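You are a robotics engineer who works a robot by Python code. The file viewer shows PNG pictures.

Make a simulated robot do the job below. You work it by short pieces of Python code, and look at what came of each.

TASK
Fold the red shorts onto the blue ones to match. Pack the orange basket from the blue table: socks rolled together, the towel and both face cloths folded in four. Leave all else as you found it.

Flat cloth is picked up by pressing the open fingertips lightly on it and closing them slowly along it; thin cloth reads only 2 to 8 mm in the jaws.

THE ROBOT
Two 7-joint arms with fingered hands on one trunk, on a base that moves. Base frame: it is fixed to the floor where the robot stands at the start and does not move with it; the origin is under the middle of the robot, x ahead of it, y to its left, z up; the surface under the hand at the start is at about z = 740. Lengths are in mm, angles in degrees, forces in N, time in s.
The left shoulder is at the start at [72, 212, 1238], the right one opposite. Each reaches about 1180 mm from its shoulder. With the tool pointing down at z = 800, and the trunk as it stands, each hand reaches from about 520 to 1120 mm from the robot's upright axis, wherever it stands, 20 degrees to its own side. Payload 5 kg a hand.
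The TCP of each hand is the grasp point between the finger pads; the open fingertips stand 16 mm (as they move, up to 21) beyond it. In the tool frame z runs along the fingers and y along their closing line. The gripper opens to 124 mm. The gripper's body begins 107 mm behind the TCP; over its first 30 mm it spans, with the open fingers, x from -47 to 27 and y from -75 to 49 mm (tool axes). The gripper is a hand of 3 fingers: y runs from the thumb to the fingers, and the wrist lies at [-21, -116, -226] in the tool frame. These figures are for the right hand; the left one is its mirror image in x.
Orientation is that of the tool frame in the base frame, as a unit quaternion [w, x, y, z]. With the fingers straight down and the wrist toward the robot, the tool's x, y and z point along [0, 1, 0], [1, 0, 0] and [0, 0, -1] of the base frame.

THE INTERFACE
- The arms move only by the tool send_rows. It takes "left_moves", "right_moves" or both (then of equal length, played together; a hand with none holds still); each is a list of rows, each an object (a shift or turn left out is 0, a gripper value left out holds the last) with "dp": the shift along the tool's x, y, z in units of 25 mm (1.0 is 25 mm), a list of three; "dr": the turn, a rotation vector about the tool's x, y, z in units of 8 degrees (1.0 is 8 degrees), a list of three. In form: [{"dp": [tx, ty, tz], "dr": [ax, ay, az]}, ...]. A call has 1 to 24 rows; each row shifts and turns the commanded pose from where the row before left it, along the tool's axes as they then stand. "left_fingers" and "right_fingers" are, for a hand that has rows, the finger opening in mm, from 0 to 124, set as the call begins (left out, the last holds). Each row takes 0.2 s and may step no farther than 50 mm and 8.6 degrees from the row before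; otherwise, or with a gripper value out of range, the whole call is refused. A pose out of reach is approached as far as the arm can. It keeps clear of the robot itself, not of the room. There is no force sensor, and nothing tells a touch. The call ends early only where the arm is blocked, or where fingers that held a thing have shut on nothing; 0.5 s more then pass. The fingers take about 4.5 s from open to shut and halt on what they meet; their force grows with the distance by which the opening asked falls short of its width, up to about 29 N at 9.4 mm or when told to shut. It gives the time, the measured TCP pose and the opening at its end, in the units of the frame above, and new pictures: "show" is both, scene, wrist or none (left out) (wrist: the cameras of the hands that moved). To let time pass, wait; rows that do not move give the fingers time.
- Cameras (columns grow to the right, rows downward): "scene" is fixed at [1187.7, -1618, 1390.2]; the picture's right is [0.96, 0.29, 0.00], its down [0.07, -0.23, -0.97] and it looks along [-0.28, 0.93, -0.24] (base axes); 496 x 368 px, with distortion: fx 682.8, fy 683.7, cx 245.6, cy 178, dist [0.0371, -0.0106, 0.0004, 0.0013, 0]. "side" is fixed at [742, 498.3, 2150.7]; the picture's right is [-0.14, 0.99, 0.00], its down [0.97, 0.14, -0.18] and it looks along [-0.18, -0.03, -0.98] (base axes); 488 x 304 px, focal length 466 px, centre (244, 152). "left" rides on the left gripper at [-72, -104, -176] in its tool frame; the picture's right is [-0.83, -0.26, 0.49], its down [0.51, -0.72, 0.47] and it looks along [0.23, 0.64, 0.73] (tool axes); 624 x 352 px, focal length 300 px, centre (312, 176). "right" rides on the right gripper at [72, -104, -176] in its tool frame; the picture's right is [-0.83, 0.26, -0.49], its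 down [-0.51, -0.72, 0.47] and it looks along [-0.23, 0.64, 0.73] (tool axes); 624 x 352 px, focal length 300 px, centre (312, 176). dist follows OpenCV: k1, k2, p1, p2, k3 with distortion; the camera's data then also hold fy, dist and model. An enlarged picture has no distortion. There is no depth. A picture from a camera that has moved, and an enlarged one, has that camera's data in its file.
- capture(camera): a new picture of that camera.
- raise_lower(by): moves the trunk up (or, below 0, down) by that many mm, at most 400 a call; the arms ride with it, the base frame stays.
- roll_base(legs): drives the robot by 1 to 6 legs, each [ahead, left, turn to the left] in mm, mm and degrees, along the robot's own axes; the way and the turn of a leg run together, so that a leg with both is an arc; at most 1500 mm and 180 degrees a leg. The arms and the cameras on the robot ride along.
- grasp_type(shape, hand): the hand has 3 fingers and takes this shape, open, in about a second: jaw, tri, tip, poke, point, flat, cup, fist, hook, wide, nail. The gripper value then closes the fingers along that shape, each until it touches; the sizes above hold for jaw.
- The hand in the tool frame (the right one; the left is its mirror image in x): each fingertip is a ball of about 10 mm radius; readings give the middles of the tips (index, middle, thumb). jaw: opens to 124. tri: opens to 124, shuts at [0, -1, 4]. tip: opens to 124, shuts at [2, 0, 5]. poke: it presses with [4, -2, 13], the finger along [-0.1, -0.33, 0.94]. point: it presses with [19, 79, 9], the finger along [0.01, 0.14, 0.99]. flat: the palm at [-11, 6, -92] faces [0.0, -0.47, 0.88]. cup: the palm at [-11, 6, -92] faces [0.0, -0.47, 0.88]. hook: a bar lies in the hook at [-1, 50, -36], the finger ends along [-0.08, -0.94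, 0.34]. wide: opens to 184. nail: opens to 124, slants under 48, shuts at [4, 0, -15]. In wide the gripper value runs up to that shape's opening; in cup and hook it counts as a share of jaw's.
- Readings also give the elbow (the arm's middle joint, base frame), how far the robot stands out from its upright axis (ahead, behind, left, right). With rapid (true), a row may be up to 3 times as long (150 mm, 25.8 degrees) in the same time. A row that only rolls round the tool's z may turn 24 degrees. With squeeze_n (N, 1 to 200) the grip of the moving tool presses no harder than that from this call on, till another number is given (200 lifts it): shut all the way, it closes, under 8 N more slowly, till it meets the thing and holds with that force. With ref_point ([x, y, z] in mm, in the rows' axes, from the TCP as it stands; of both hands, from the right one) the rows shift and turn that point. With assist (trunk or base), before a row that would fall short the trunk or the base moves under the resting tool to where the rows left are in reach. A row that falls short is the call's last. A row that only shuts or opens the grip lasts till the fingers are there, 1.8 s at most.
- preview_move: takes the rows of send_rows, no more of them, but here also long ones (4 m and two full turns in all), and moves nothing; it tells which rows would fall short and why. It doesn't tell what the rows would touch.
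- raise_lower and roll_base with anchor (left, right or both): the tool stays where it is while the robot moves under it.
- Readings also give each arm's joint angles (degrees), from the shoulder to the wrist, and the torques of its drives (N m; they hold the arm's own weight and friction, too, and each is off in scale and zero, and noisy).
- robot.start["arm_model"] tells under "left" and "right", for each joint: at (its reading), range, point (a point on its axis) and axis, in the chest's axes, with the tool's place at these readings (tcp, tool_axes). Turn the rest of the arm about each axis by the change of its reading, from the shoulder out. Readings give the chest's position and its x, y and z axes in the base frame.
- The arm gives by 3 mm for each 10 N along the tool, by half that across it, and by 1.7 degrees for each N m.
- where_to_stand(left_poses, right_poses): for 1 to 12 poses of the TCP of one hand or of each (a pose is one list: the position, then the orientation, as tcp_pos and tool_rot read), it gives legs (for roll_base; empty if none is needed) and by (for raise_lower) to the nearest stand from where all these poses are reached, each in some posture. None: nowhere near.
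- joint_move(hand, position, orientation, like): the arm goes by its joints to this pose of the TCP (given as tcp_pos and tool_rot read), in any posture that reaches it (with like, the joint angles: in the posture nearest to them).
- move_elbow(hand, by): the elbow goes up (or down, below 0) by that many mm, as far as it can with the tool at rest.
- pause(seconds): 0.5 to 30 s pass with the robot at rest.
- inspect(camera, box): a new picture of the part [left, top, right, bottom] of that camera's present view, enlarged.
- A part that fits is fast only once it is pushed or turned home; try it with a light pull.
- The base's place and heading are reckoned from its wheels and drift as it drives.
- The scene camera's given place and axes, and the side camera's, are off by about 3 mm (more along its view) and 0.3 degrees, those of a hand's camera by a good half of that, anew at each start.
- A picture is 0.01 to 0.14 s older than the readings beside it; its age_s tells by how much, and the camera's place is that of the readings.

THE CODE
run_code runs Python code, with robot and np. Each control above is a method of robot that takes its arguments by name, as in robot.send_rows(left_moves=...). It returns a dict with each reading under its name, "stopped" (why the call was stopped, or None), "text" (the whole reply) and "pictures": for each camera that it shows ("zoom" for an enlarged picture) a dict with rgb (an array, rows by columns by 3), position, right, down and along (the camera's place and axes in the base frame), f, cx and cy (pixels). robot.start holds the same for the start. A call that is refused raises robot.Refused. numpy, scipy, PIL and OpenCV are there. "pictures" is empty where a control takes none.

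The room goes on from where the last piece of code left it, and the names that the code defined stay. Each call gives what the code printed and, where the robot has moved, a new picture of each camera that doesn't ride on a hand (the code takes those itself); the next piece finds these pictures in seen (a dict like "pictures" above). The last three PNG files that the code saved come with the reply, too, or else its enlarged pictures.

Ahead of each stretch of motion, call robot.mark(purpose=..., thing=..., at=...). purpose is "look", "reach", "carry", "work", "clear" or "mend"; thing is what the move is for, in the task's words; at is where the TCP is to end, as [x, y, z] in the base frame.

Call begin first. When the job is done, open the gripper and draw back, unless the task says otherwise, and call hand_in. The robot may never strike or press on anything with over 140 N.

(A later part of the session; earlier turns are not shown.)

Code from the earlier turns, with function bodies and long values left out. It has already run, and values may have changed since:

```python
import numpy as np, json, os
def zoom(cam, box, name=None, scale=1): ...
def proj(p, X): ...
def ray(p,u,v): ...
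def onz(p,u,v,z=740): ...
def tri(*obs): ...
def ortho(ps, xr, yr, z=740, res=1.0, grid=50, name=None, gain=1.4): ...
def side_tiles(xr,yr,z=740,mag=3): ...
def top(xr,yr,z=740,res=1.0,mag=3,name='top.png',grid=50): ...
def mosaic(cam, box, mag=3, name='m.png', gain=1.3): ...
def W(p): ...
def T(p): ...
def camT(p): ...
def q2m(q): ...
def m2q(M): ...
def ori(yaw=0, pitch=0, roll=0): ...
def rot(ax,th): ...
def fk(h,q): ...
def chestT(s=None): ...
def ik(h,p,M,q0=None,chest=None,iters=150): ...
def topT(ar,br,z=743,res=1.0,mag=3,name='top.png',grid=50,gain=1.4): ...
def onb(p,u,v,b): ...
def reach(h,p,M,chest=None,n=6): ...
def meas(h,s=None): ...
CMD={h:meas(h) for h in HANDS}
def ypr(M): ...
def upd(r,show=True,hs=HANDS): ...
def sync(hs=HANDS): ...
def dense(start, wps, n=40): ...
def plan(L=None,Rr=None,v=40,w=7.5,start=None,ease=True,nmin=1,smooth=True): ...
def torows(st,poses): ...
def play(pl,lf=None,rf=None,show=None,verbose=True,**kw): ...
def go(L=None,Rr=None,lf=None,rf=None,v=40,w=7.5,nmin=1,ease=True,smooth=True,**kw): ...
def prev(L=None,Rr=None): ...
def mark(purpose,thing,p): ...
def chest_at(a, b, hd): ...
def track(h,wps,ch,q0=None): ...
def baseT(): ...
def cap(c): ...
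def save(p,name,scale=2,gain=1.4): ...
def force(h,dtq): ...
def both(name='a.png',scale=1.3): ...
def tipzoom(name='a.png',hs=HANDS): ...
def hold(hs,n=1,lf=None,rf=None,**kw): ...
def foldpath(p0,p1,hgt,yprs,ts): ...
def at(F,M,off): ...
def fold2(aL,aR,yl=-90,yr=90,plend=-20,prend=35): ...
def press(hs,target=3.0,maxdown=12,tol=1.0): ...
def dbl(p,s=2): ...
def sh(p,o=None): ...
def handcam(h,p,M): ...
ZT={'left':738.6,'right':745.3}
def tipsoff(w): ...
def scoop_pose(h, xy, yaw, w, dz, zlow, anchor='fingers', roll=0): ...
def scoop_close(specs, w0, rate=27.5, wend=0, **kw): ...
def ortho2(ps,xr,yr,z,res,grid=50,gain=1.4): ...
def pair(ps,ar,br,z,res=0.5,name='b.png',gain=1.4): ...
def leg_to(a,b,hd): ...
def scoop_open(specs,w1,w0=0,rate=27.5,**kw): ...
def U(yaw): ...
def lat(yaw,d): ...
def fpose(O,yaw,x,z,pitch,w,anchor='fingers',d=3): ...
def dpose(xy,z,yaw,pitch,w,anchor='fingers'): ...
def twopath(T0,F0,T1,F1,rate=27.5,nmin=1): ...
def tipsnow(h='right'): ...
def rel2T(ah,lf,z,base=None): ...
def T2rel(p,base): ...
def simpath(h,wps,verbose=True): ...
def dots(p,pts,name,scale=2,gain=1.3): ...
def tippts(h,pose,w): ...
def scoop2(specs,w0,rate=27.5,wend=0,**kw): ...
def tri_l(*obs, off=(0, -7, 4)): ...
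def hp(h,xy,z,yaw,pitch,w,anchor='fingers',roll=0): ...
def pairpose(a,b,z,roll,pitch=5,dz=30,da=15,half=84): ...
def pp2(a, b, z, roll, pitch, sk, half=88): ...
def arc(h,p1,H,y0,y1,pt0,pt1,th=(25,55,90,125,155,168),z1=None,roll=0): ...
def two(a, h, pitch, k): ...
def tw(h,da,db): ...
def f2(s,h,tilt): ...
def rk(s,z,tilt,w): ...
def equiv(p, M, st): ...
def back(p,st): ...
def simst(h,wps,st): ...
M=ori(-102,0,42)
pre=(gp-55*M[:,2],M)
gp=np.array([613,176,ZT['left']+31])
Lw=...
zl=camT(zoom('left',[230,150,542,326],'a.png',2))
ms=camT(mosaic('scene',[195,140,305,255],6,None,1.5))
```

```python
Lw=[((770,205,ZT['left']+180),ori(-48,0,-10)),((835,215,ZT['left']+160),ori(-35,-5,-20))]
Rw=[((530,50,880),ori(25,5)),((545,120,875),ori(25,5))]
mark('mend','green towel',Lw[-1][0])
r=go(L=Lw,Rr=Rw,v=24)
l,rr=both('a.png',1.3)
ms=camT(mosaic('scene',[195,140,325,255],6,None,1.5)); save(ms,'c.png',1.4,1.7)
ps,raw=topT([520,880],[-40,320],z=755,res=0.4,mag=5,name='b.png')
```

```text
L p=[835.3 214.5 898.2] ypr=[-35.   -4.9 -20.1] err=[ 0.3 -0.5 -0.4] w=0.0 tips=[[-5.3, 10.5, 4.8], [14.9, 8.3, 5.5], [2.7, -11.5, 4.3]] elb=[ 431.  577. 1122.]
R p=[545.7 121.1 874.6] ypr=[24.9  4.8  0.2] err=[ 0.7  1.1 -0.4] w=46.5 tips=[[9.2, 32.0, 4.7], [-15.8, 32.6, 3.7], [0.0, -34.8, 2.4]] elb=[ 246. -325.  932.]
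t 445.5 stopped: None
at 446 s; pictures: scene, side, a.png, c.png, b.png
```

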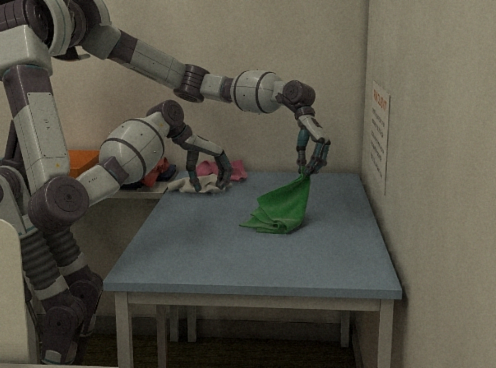

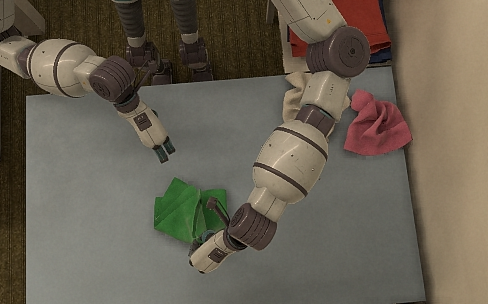

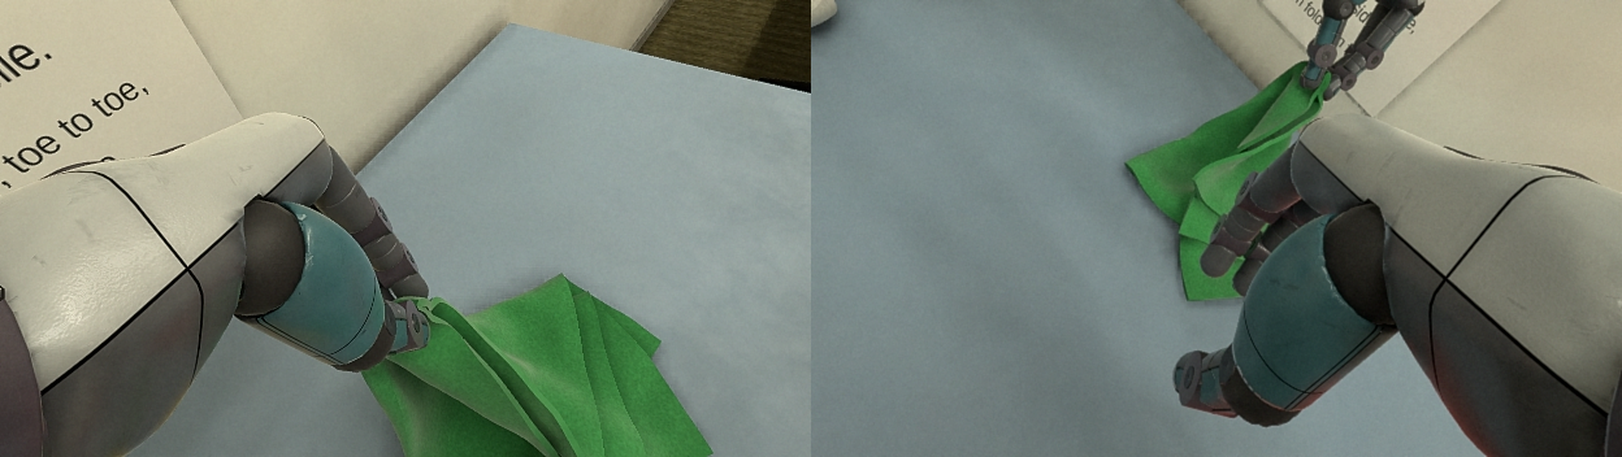

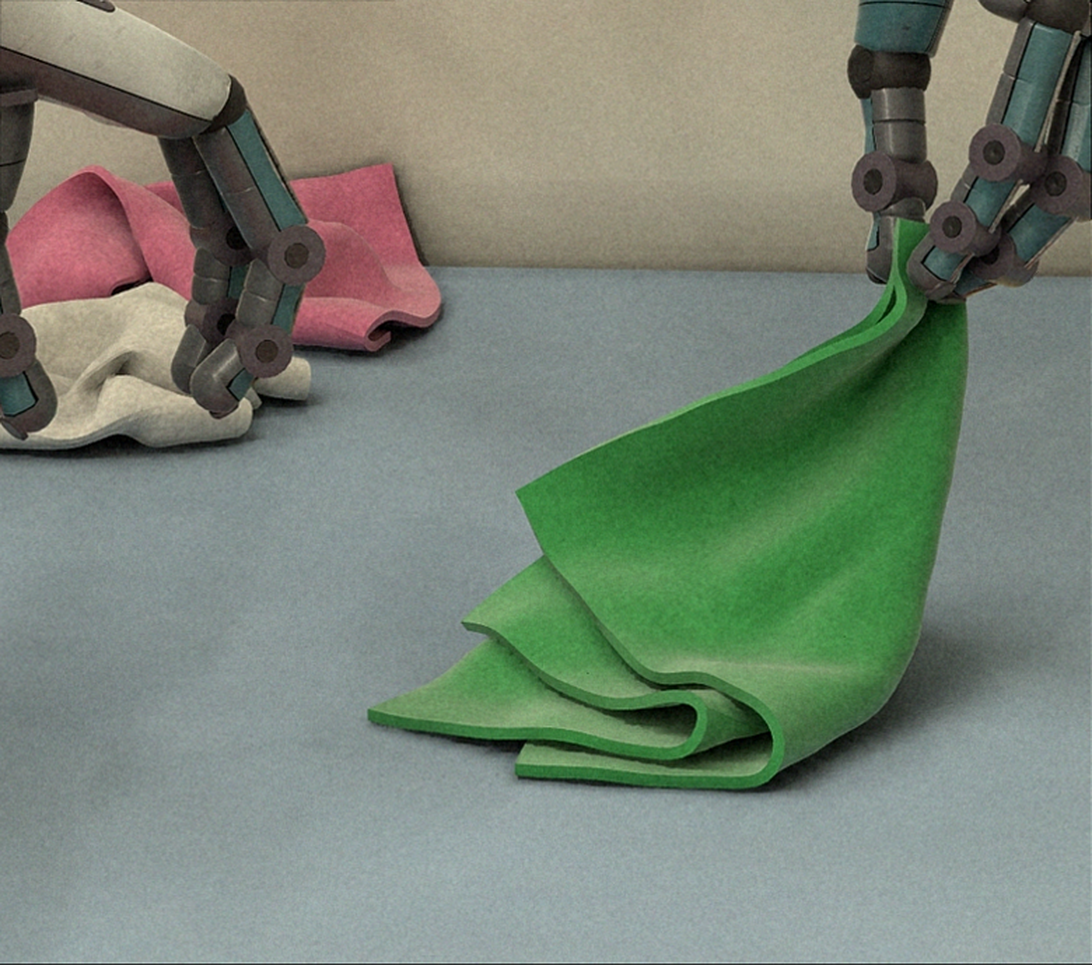

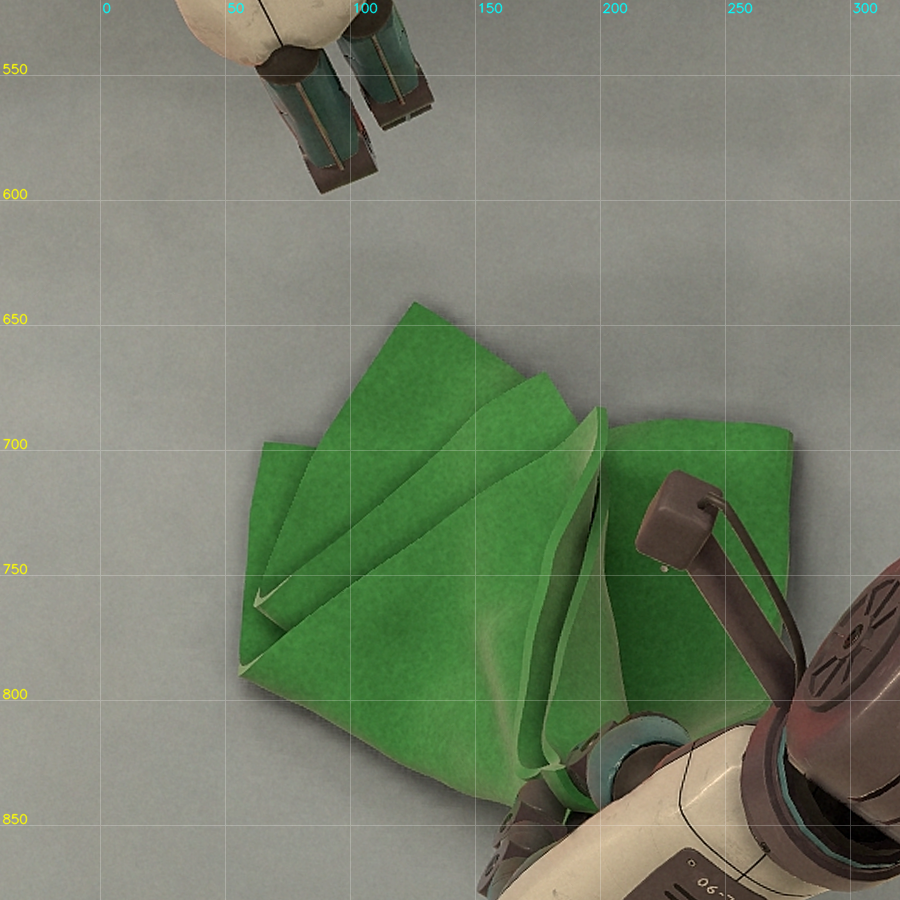

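```python
xy=np.array([738,262.])
pre=scoop_pose('right',xy,10,50,5,ZT['right']+40,'fingers'); g=scoop_pose('right',xy,10,50,5,ZT['right']-3,'fingers')
Rw=[((620,215,840),ori(16,5)),pre]
o=simpath('right',Rw+[g]); r=prev(Rr=Rw+[g])
mark('mend','green towel',g[0])
r=go(Rr=Rw,rf=50,v=28)
rr=cap('right'); pair([rr],[620,820],[160,340],ZT['right']+10,0.25,'b.png'); print(tippts('right',g,50).round())
ms=camT(mosaic('scene',[195,110,325,245],6,None,1.5)); save(ms,'c.png',1.2,1.7)
```

```text
right maxerr 0 elbow max b -143 min z 909 end elbow [ 315. -143.  913.] q [ 40.   6. -55.  93.  -7. -72.  47.]
every row is in reach
right fingertips at the last pose, as now bent (base frame): [[655.0, 430.0, 757.0], [665.0, 407.0, 758.0], [598.0, 396.0, 753.0]]
R p=[705.3 257.  802. ] ypr=[10.   5.2 -0.1] err=[ 1.6  1.1 -0.1] w=49.6 tips=[[9.3, 34.2, 4.3], [-16.1, 34.4, 4.3], [0.3, -36.0, 2.9]] elb=[ 328. -141.  918.]
t 448.3 stopped: None
[[737. 270. 757.]
 [741. 246. 757.]
 [669. 250. 752.]]
at 448 s; pictures: scene, side, b.png, c.png
```

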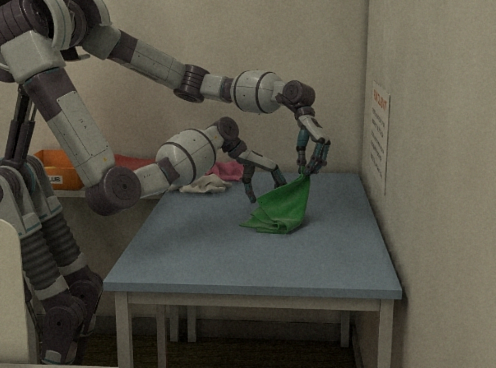

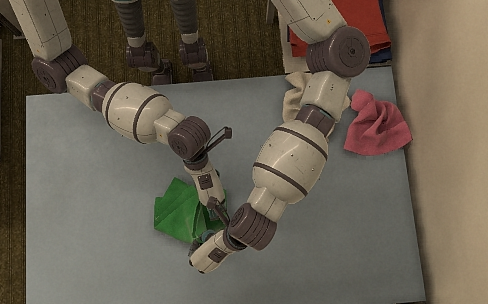

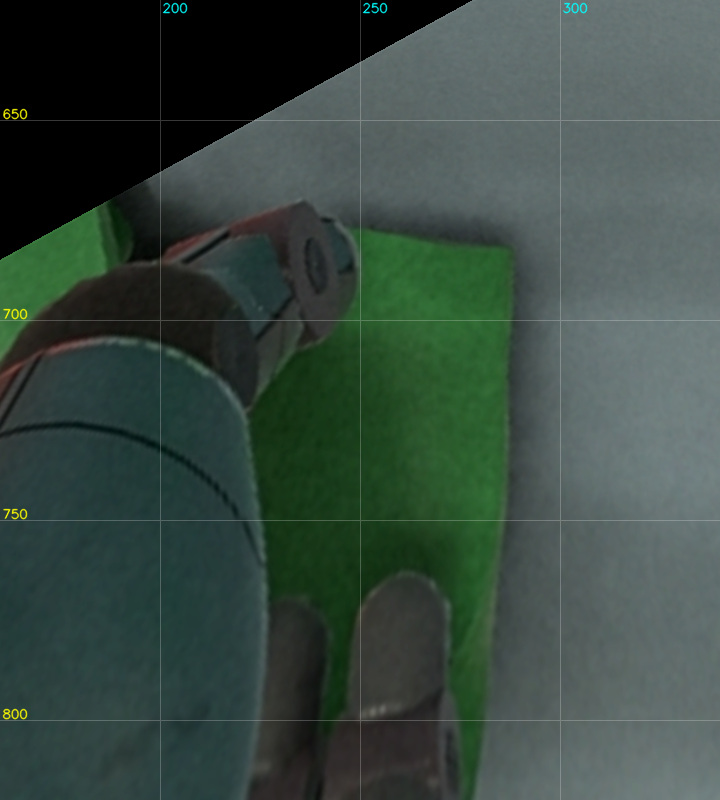

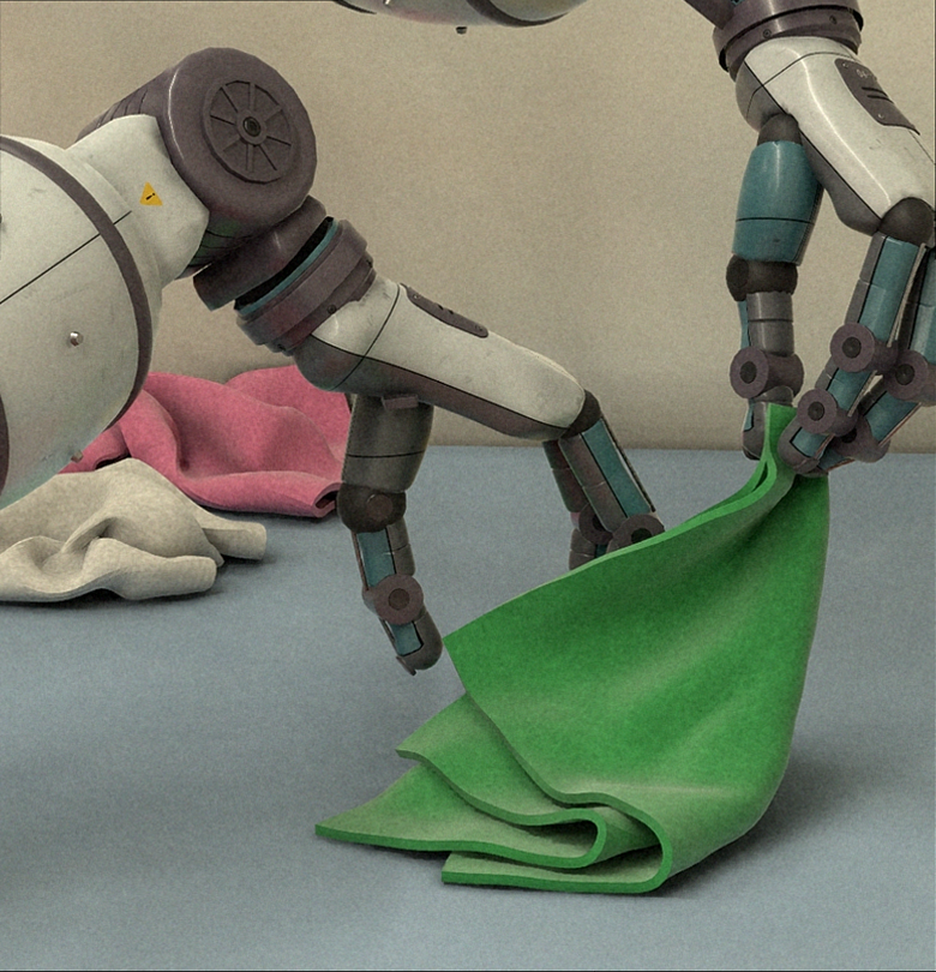

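```python
xy=np.array([732,267.])
g=scoop_pose('right',xy,8,50,5,ZT['right']-3,'fingers')
r=go(Rr=[g],v=25)
r=scoop2({'right':dict(xy=xy,yaw=8,dz=5,dz1=2,zlow=ZT['right']-3,zlow1=ZT['right']-1.5,anchor='fingers')},50)
r=hold(['right'],1,rf=0)
zr=camT(zoom('right',[130,150,442,326],'b.png',2))
# the lift: right comes back and up, left goes up; about 245 mm apart
Lw=[((850,200,ZT['left']+185),ori(-32,-4,-25)),((835,120,ZT['left']+265),ori(-30,0,-30)),((815,30,ZT['left']+295),ori(-30,0,-32))]
Rw=[((665,235,ZT['right']+85),ori(10,12)),((603,125,ZT['right']+215),ori(14,20)),((573,15,ZT['right']+268),ori(18,24))]
for a_,b_ in zip(Lw,Rw): print(np.linalg.norm(np.array(a_[0])-b_[0]+[0,0,6.7]).round())
ol=simpath('left',Lw); orr=simpath('right',Rw); r=prev(Lw,Rw)
```

```text
R p=[698.1 263.5 763.2] ypr=[8.2 5.1 0.1] err=[0.5 1.4 4.1] w=50.2 tips=[[9.3, 34.2, 4.3], [-16.3, 34.8, 3.8], [-0.4, -34.6, 3.3]] elb=[ 315. -134.  912.]
t 449.4 stopped: None
R p=[721.9 268.6 764.4] ypr=[8.1 9.8 0.6] err=[0.  3.  5.3] w=0.0 tips=[[6.5, 4.6, 6.2], [-13.8, 4.4, 4.1], [1.0, -17.6, 5.9]] elb=[ 318. -132.  913.]
t 452.1 stopped: None
R p=[722.2 268.7 764.2] ypr=[8.1 9.9 0.5] err=[0.3 3.2 5.1] w=0.0 tips=[[7.8, 6.5, 5.8], [-15.5, 3.7, 4.5], [0.8, -16.5, 3.3]] elb=[ 317. -133.  913.]
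t 452.9 stopped: None
213.0
237.0
244.0
left maxerr 0 elbow max b 570 min z 1123 end elbow [ 477.  517. 1132.] q [ 74.  30. -58.  90.  76. -57.  28.]
right maxerr 10 elbow max b -143 min z 905 end elbow [ 235. -448. 1019.] q [ 35.  46. -45. 144.   5. -72.  50.]
right hand would fall short: row 3 (row 3: joint 4 at its end (1 is at the shoulder); short by 18.0 mm and 1.0 degrees; the last pose is in reach with the trunk moved by -500.0 mm; with assist the robot looks for a place from which the rows are in reach)
left fingertips at the last pose, as now bent (base frame): [[796.0, 203.0, 1031.0], [799.0, 220.0, 1020.0], [778.0, 216.0, 1028.0]]
right fingertips at the last pose, as now bent (base frame): [[559.0, 155.0, 1009.0], [569.0, 134.0, 1010.0], [544.0, 139.0, 1002.0]]
at 453 s; pictures: scene, side, b.png
```

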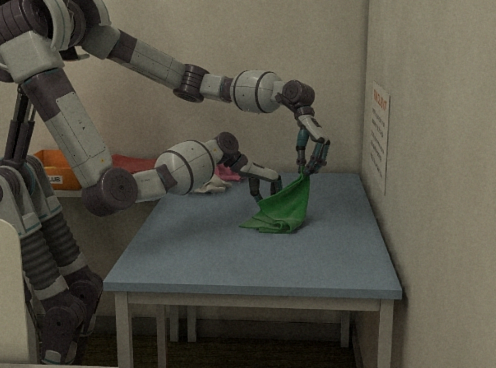

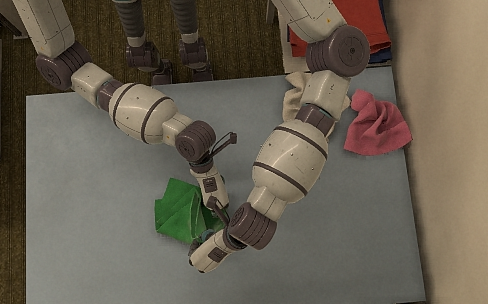

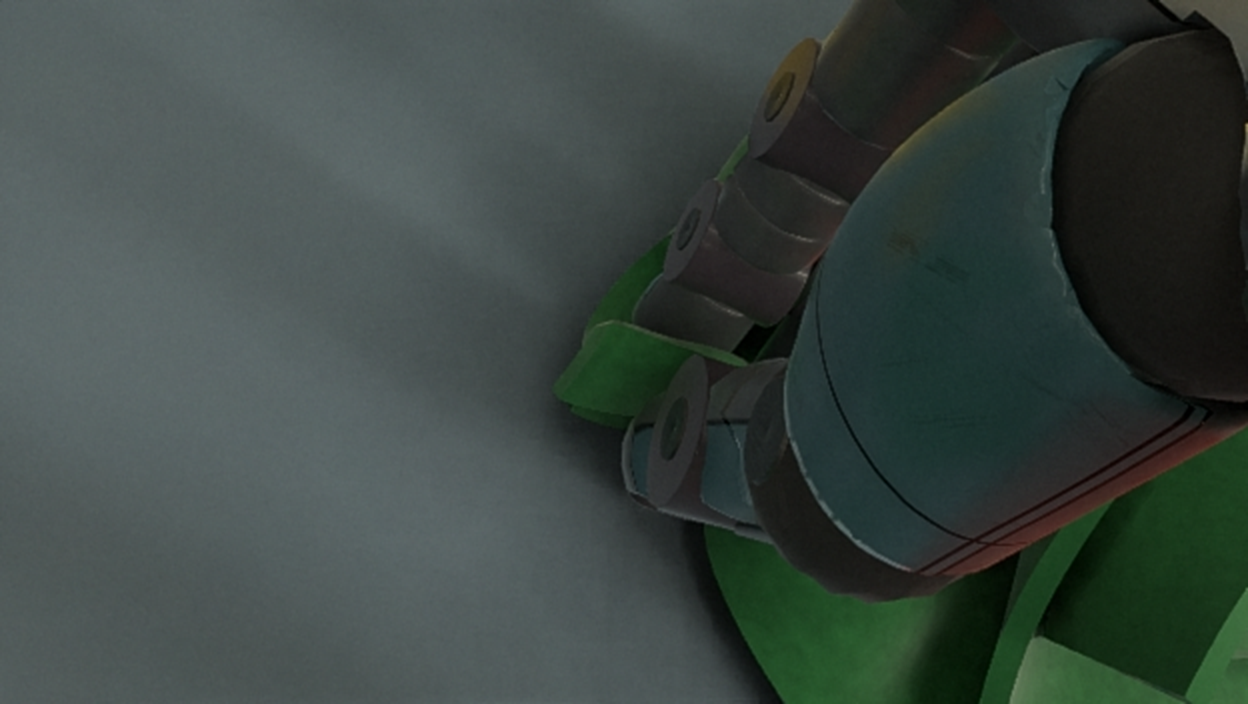

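```python
Lw=[((860,205,ZT['left']+180),ori(-32,-4,-25)),((872,130,ZT['left']+255),ori(-30,0,-30)),((862,40,ZT['left']+285),ori(-30,0,-32))]
Rw=[((675,235,ZT['right']+85),ori(10,10,8)),((640,125,ZT['right']+215),ori(14,10,18)),((619,25,ZT['right']+268),ori(18,10,25))]
r=prev(Lw,Rw)
if 'short' not in r['text']:
    mark('mend','green towel',Lw[-1][0])
    r=go(L=Lw,Rr=Rw,v=30)
    l,rr=both('a.png',1.3)
    ms=camT(mosaic('scene',[195,100,345,260],6,None,1.5)); save(ms,'c.png',1.1,1.7)
```

```text
every row is in reach
left fingertips at the last pose, as now bent (base frame): [[839.0, 223.0, 1021.0], [842.0, 240.0, 1010.0], [821.0, 237.0, 1018.0]]
right fingertips at the last pose, as now bent (base frame): [[599.0, 176.0, 1011.0], [610.0, 157.0, 1002.0], [584.0, 159.0, 1006.0]]
L p=[ 861.    38.5 1022.7] ypr=[-29.8  -0.  -31.9] err=[-1.  -1.5 -0.9] w=0.0 tips=[[-5.3, 10.5, 4.8], [14.8, 6.9, 5.1], [2.0, -11.0, 3.7]] elb=[ 492.  496. 1139.]
R p=[ 621.3   25.6 1013.1] ypr=[17.9 10.3 25.1] err=[ 2.3  0.6 -0.2] w=0.0 tips=[[7.8, 6.5, 5.8], [-15.5, 3.7, 4.5], [1.0, -14.8, 3.3]] elb=[ 240. -419.  993.]
t 456.2 stopped: None
at 459 s; pictures: scene, side, a.png, c.png
```

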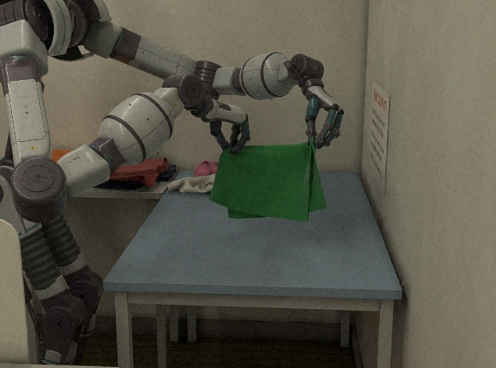

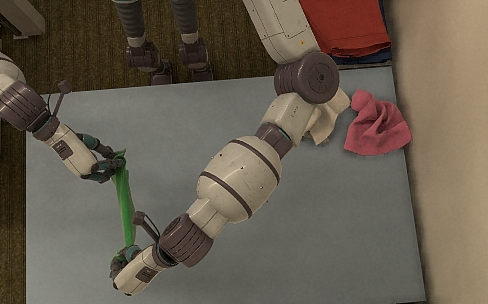

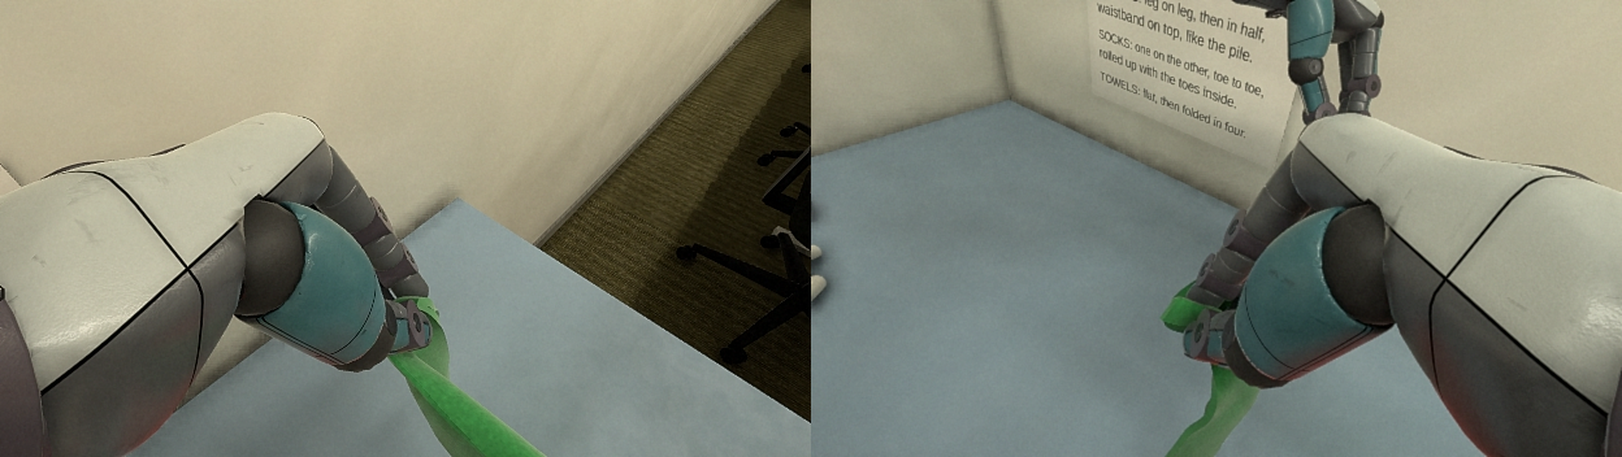

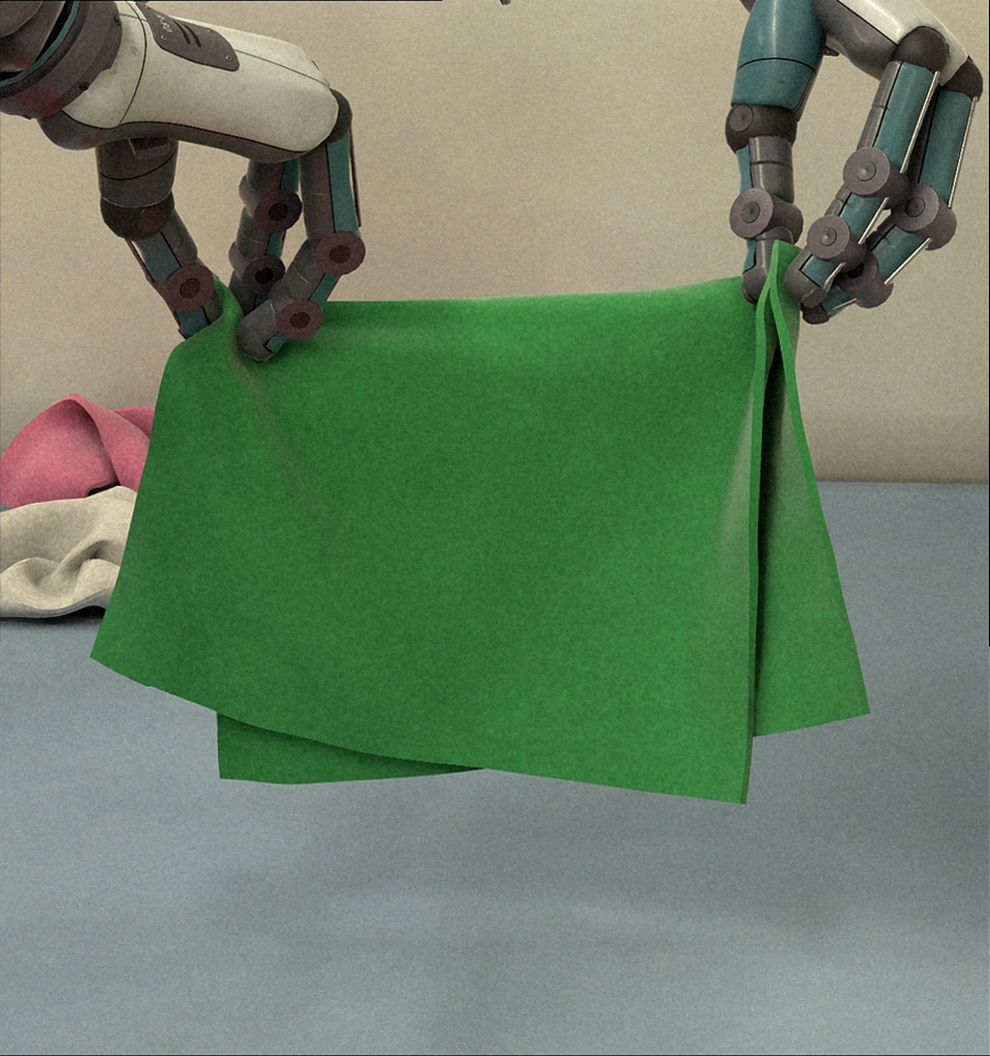

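```python
def hang2(da,b,h,roll,dzl=12):
    return ((861+da,b+14,ZT['left']+h+dzl),ori(-30+12*(1-roll/25),0,-32+0.6*(25-roll))),((620+da,b,ZT['right']+h),ori(16,10,roll))
Wp=[hang2(0,18,235,25),hang2(-8,55,200,25),hang2(-20,135,125,20),hang2(-28,205,58,12,6),hang2(-30,238,24,3,4)]
r=prev([w[0] for w in Wp[::2]],[w[1] for w in Wp[::2]])
if 'short' not in r['text']:
    mark('mend','green towel',Wp[-1][0][0])
    r=go(L=[w[0] for w in Wp],Rr=[w[1] for w in Wp],v=28)
    l,rr=both('a.png',1.3)
    ms=camT(mosaic('scene',[185,170,345,260],6,None,1.5)); save(ms,'c.png',1.3,1.7)
    ps,raw=topT([480,940],[-60,320],z=752,res=0.45,mag=4,name='b.png')
```

```text
every row is in reach
left fingertips at the last pose, as now bent (base frame): [[762.0, 425.0, 762.0], [761.0, 444.0, 756.0], [742.0, 434.0, 761.0]]
right fingertips at the last pose, as now bent (base frame): [[525.0, 377.0, 765.0], [534.0, 355.0, 764.0], [509.0, 360.0, 762.0]]
L p=[830.2 249.6 766.4] ypr=[-19.4   0.1 -18.9] err=[-0.8 -2.4 -0.2] w=0.0 tips=[[-5.3, 10.5, 4.8], [15.0, 8.1, 4.4], [2.0, -11.0, 3.7]] elb=[ 377.  590. 1070.]
R p=[592.2 238.1 769.4] ypr=[16.1  9.8  3.2] err=[2.2 0.1 0.1] w=0.0 tips=[[7.8, 6.5, 5.8], [-14.9, 5.1, 6.2], [1.0, -14.8, 3.3]] elb=[ 198. -185.  875.]
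t 462.4 stopped: None
at 462 s; pictures: scene, side, a.png, c.png, b.png
```

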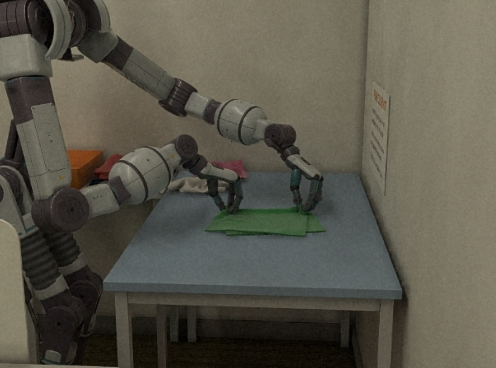

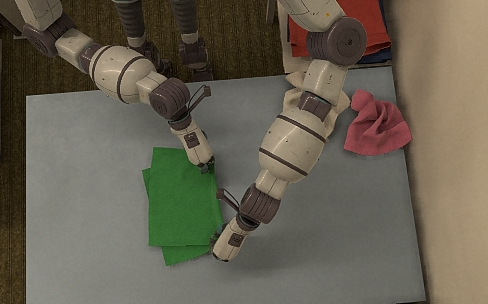

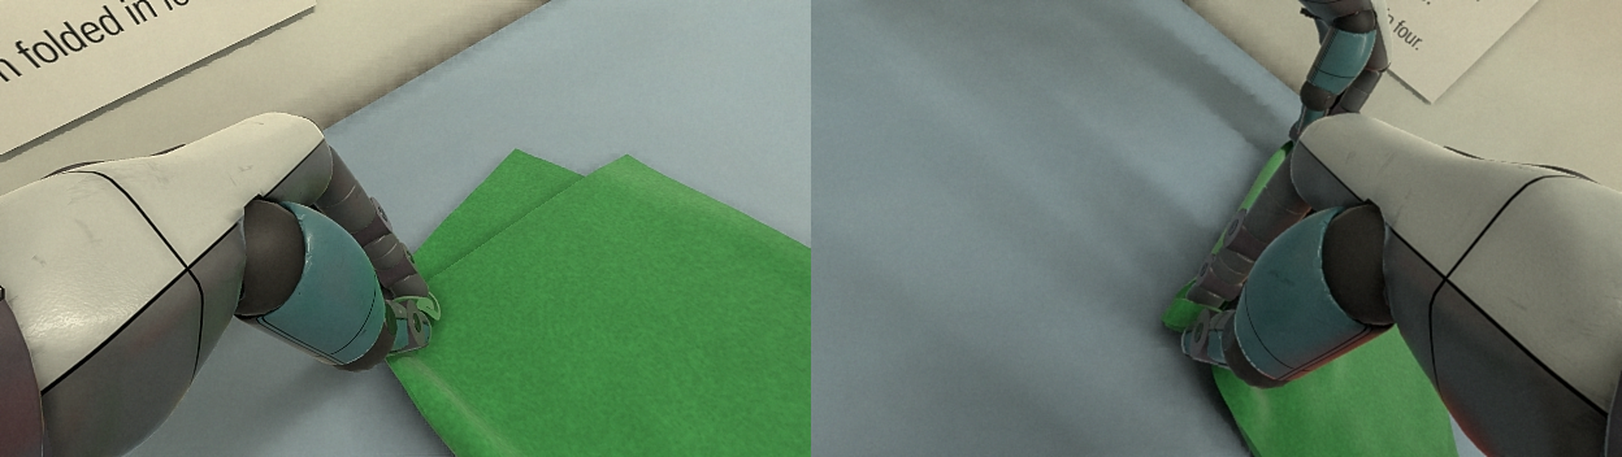

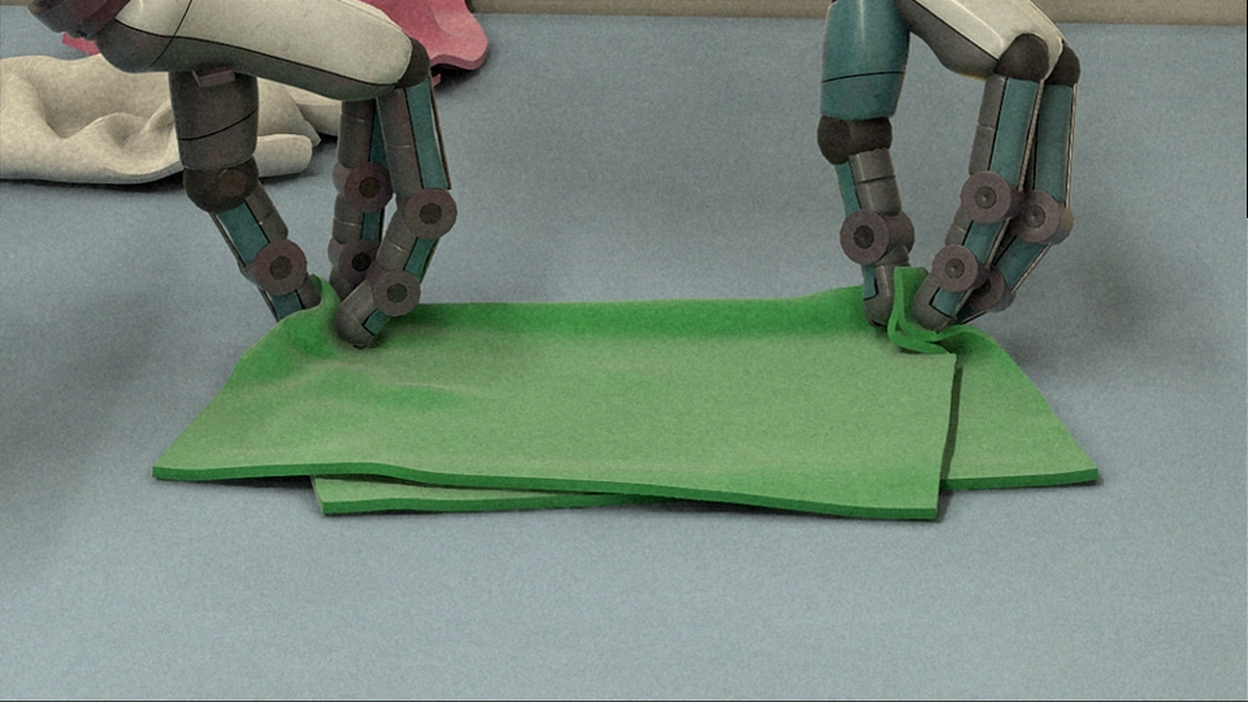

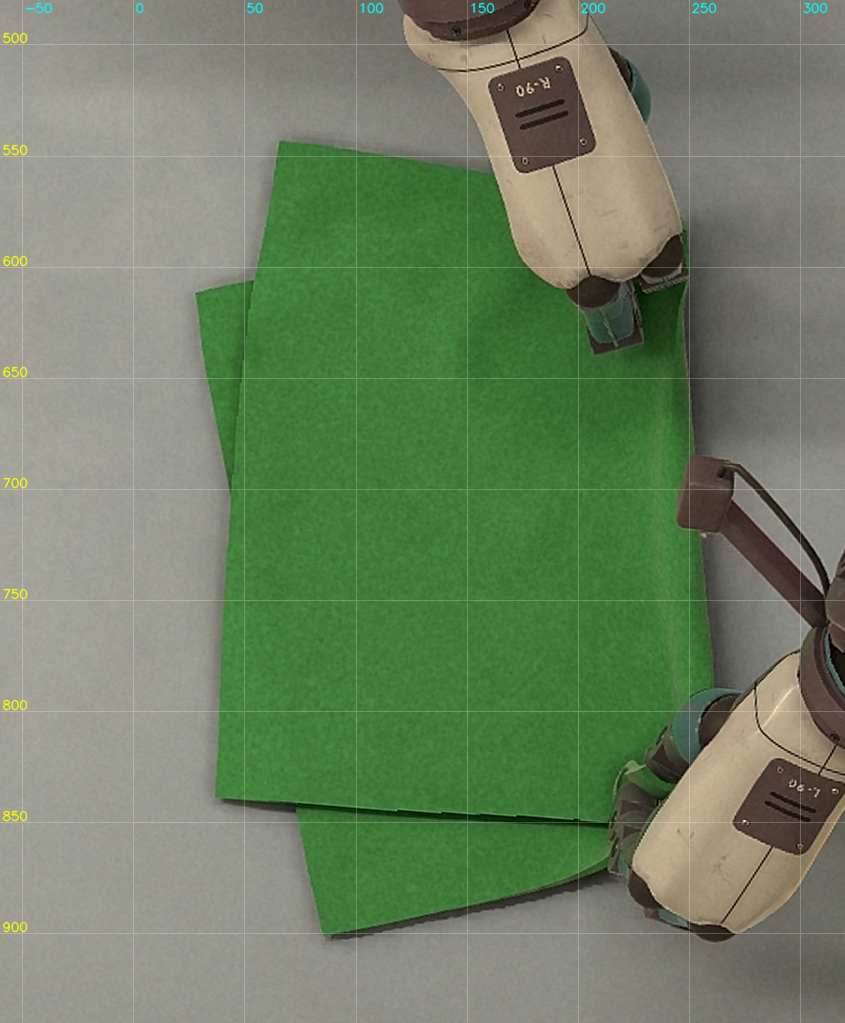

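```python
def open_anch(specs,w1,n=5,rise=3):
    pl={}
    for h,an in specs.items():
        i_=0 if an=='thumb' else 1; P=CMD[h][0]+CMD[h][1]@tipsoff(0)[i_]
        pl[h]=[at(P+[0,0,rise*(i+1)/n],CMD[h][1],tipsoff(min(w1,5.5*(i+1)))[i_]) for i in range(n)]
    return play(pl,lf=w1,rf=w1,verbose=False)
mark('clear','green towel',(830,250,800))
r=open_anch({'left':'thumb','right':'fingers'},50,n=4,rise=4)
xyL=np.array([815,102.]); xyR=np.array([568,127.])
preL=scoop_pose('left',xyL,-93,48,-4,ZT['left']+45,'thumb'); preR=scoop_pose('right',xyR,84.5,50,3,ZT['right']+45,'fingers')
Lw=[((835,225,815),ori(-38,0,-12)),preL]; Rw=[((575,215,820),ori(32,8)),preR]
o=simpath('left',Lw); o=simpath('right',Rw)
mark('mend','green towel',preL[0]-[0,0,47])
r=go(L=Lw,Rr=Rw,lf=48,rf=50,v=30)
l,rr=both('a.png',1.3)
pair([l,rr],[500,930],[0,300],[ZT['left']+8,ZT['right']+8],0.45,'b.png')
ps,raw=topT([480,940],[-60,320],z=752,res=0.45,mag=4,name='c.png')
print(tippts('left',preL,48).round(),tippts('right',preR,50).round())
```

```text
left maxerr 0 elbow max b 585 min z 1078 end elbow [ 492.  439. 1096.] q [ 72.  21. -69.  66.  88. -64. -60.]
right maxerr 0 elbow max b -203 min z 879 end elbow [ 327. -407. 1031.] q [ 50.  40. -62. 112.  68. -56. -31.]
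L p=[813.5  66.8 798.4] ypr=[-92.9  -2.    0.1] err=[ 0.3 -0.1 -1.4] w=48.4 tips=[[-8.1, 32.9, 5.4], [15.2, 34.3, 5.3], [0.0, -35.4, 2.6]] elb=[ 491.  438. 1093.]
R p=[564.9  94.4 805.7] ypr=[84.4  3.9 -0.1] err=[ 0.3  2.  -0.4] w=51.5 tips=[[8.2, 35.8, 5.3], [-15.3, 35.1, 4.9], [0.1, -35.5, 3.1]] elb=[ 323. -404. 1026.]
t 466.6 stopped: None
[[803.  34. 794.]
 [827.  33. 794.]
 [815. 102. 798.]] [[560. 128. 803.]
 [584. 125. 803.]
 [561.  57. 800.]]
at 467 s; pictures: scene, side, a.png, b.png, c.png
```

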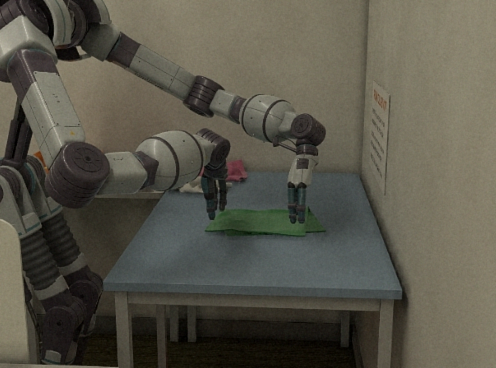

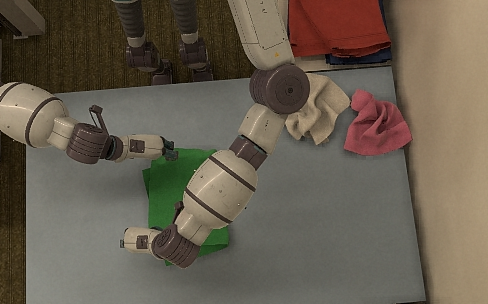

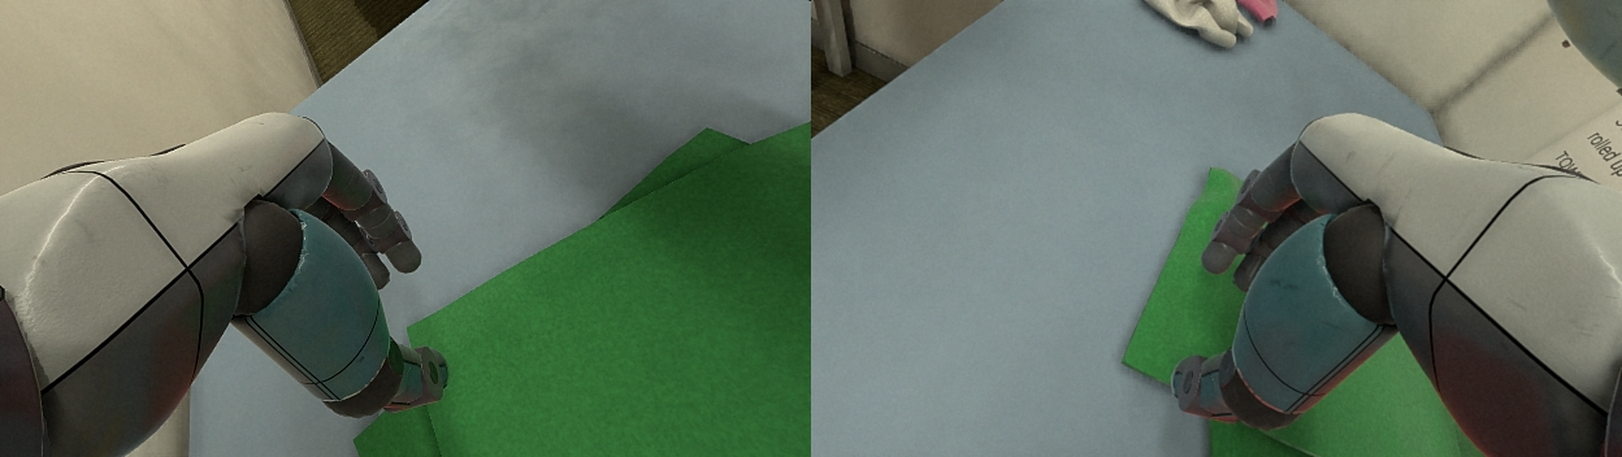

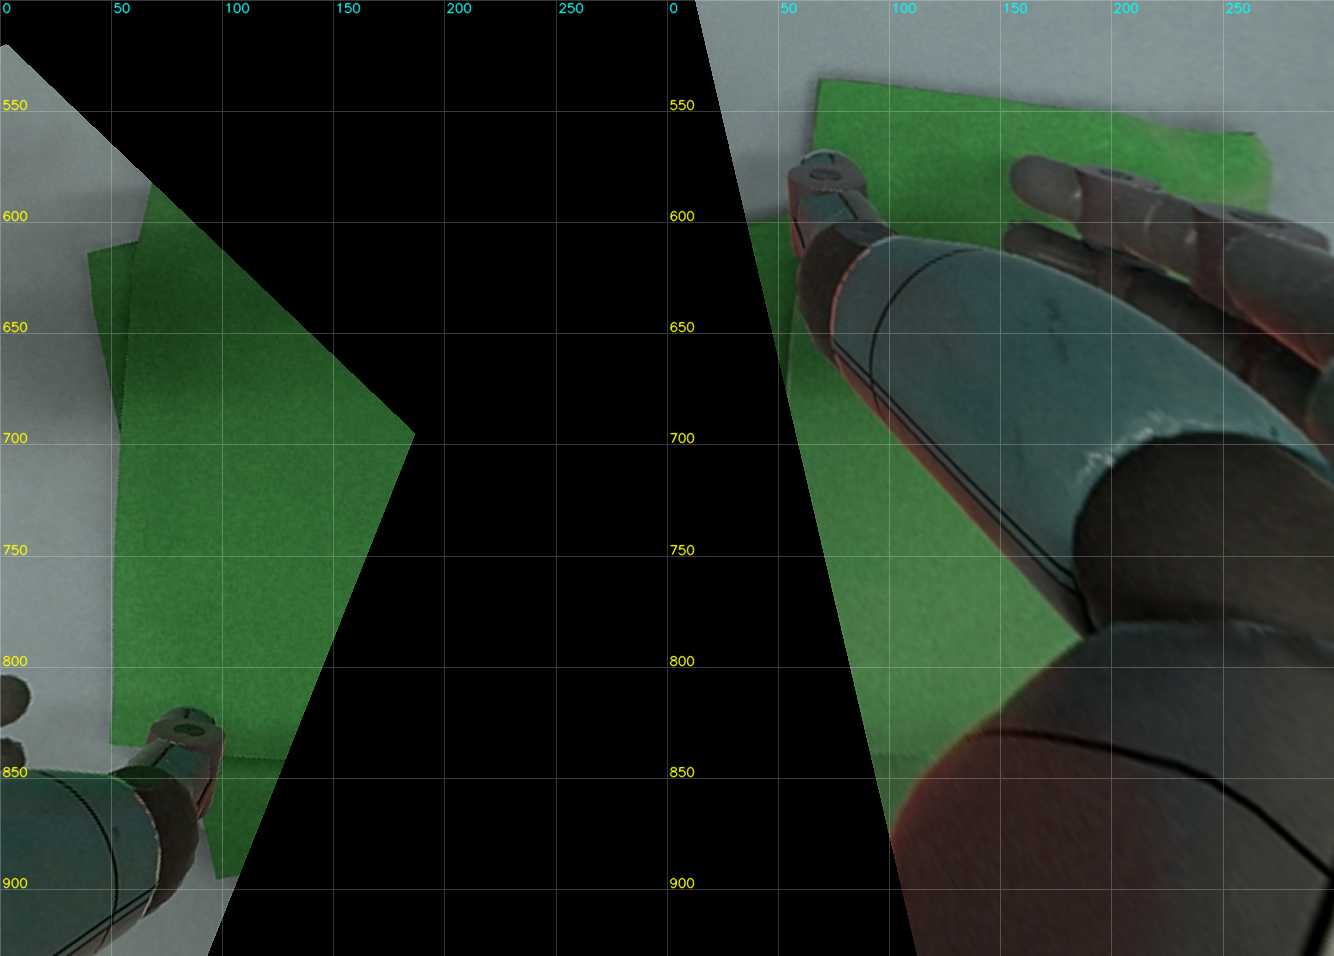

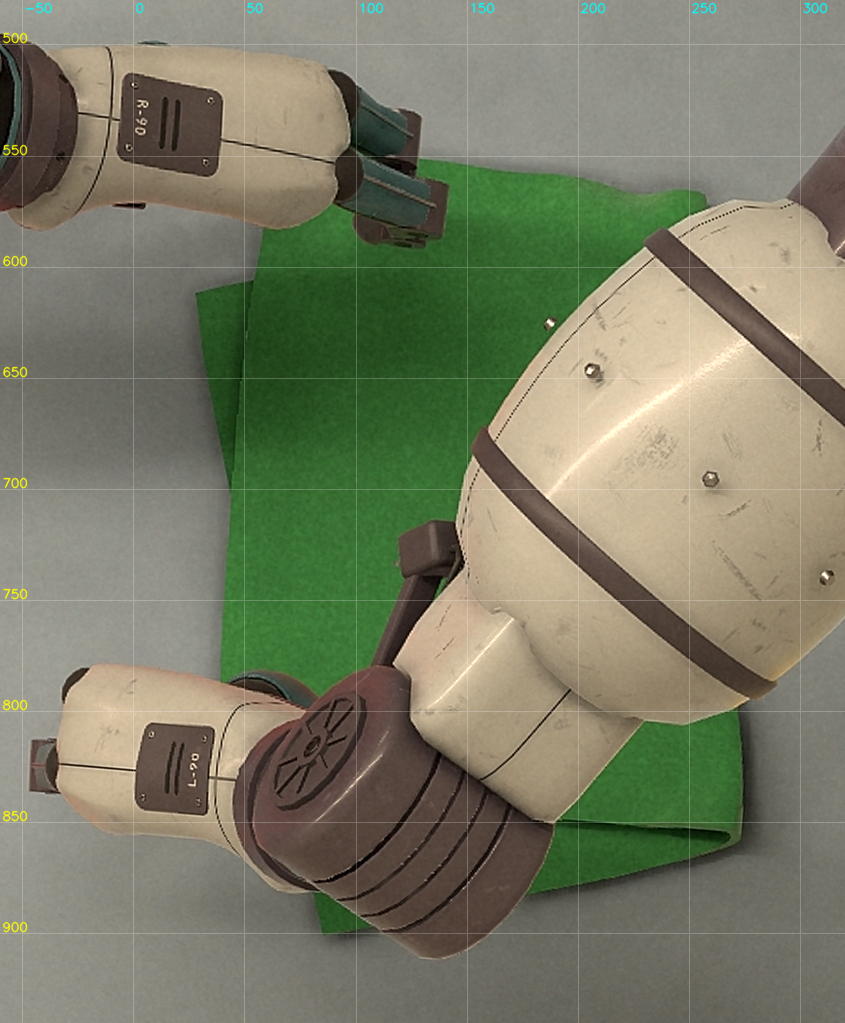

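```python
import inspect as _i
ps,raw=topT((480,980),(-80,340),z=748,res=0.55,mag=3,name='a.png')
l,rr=both('b.png',1.5)
```

```text
at 467 s; pictures: a.png, b.png
```

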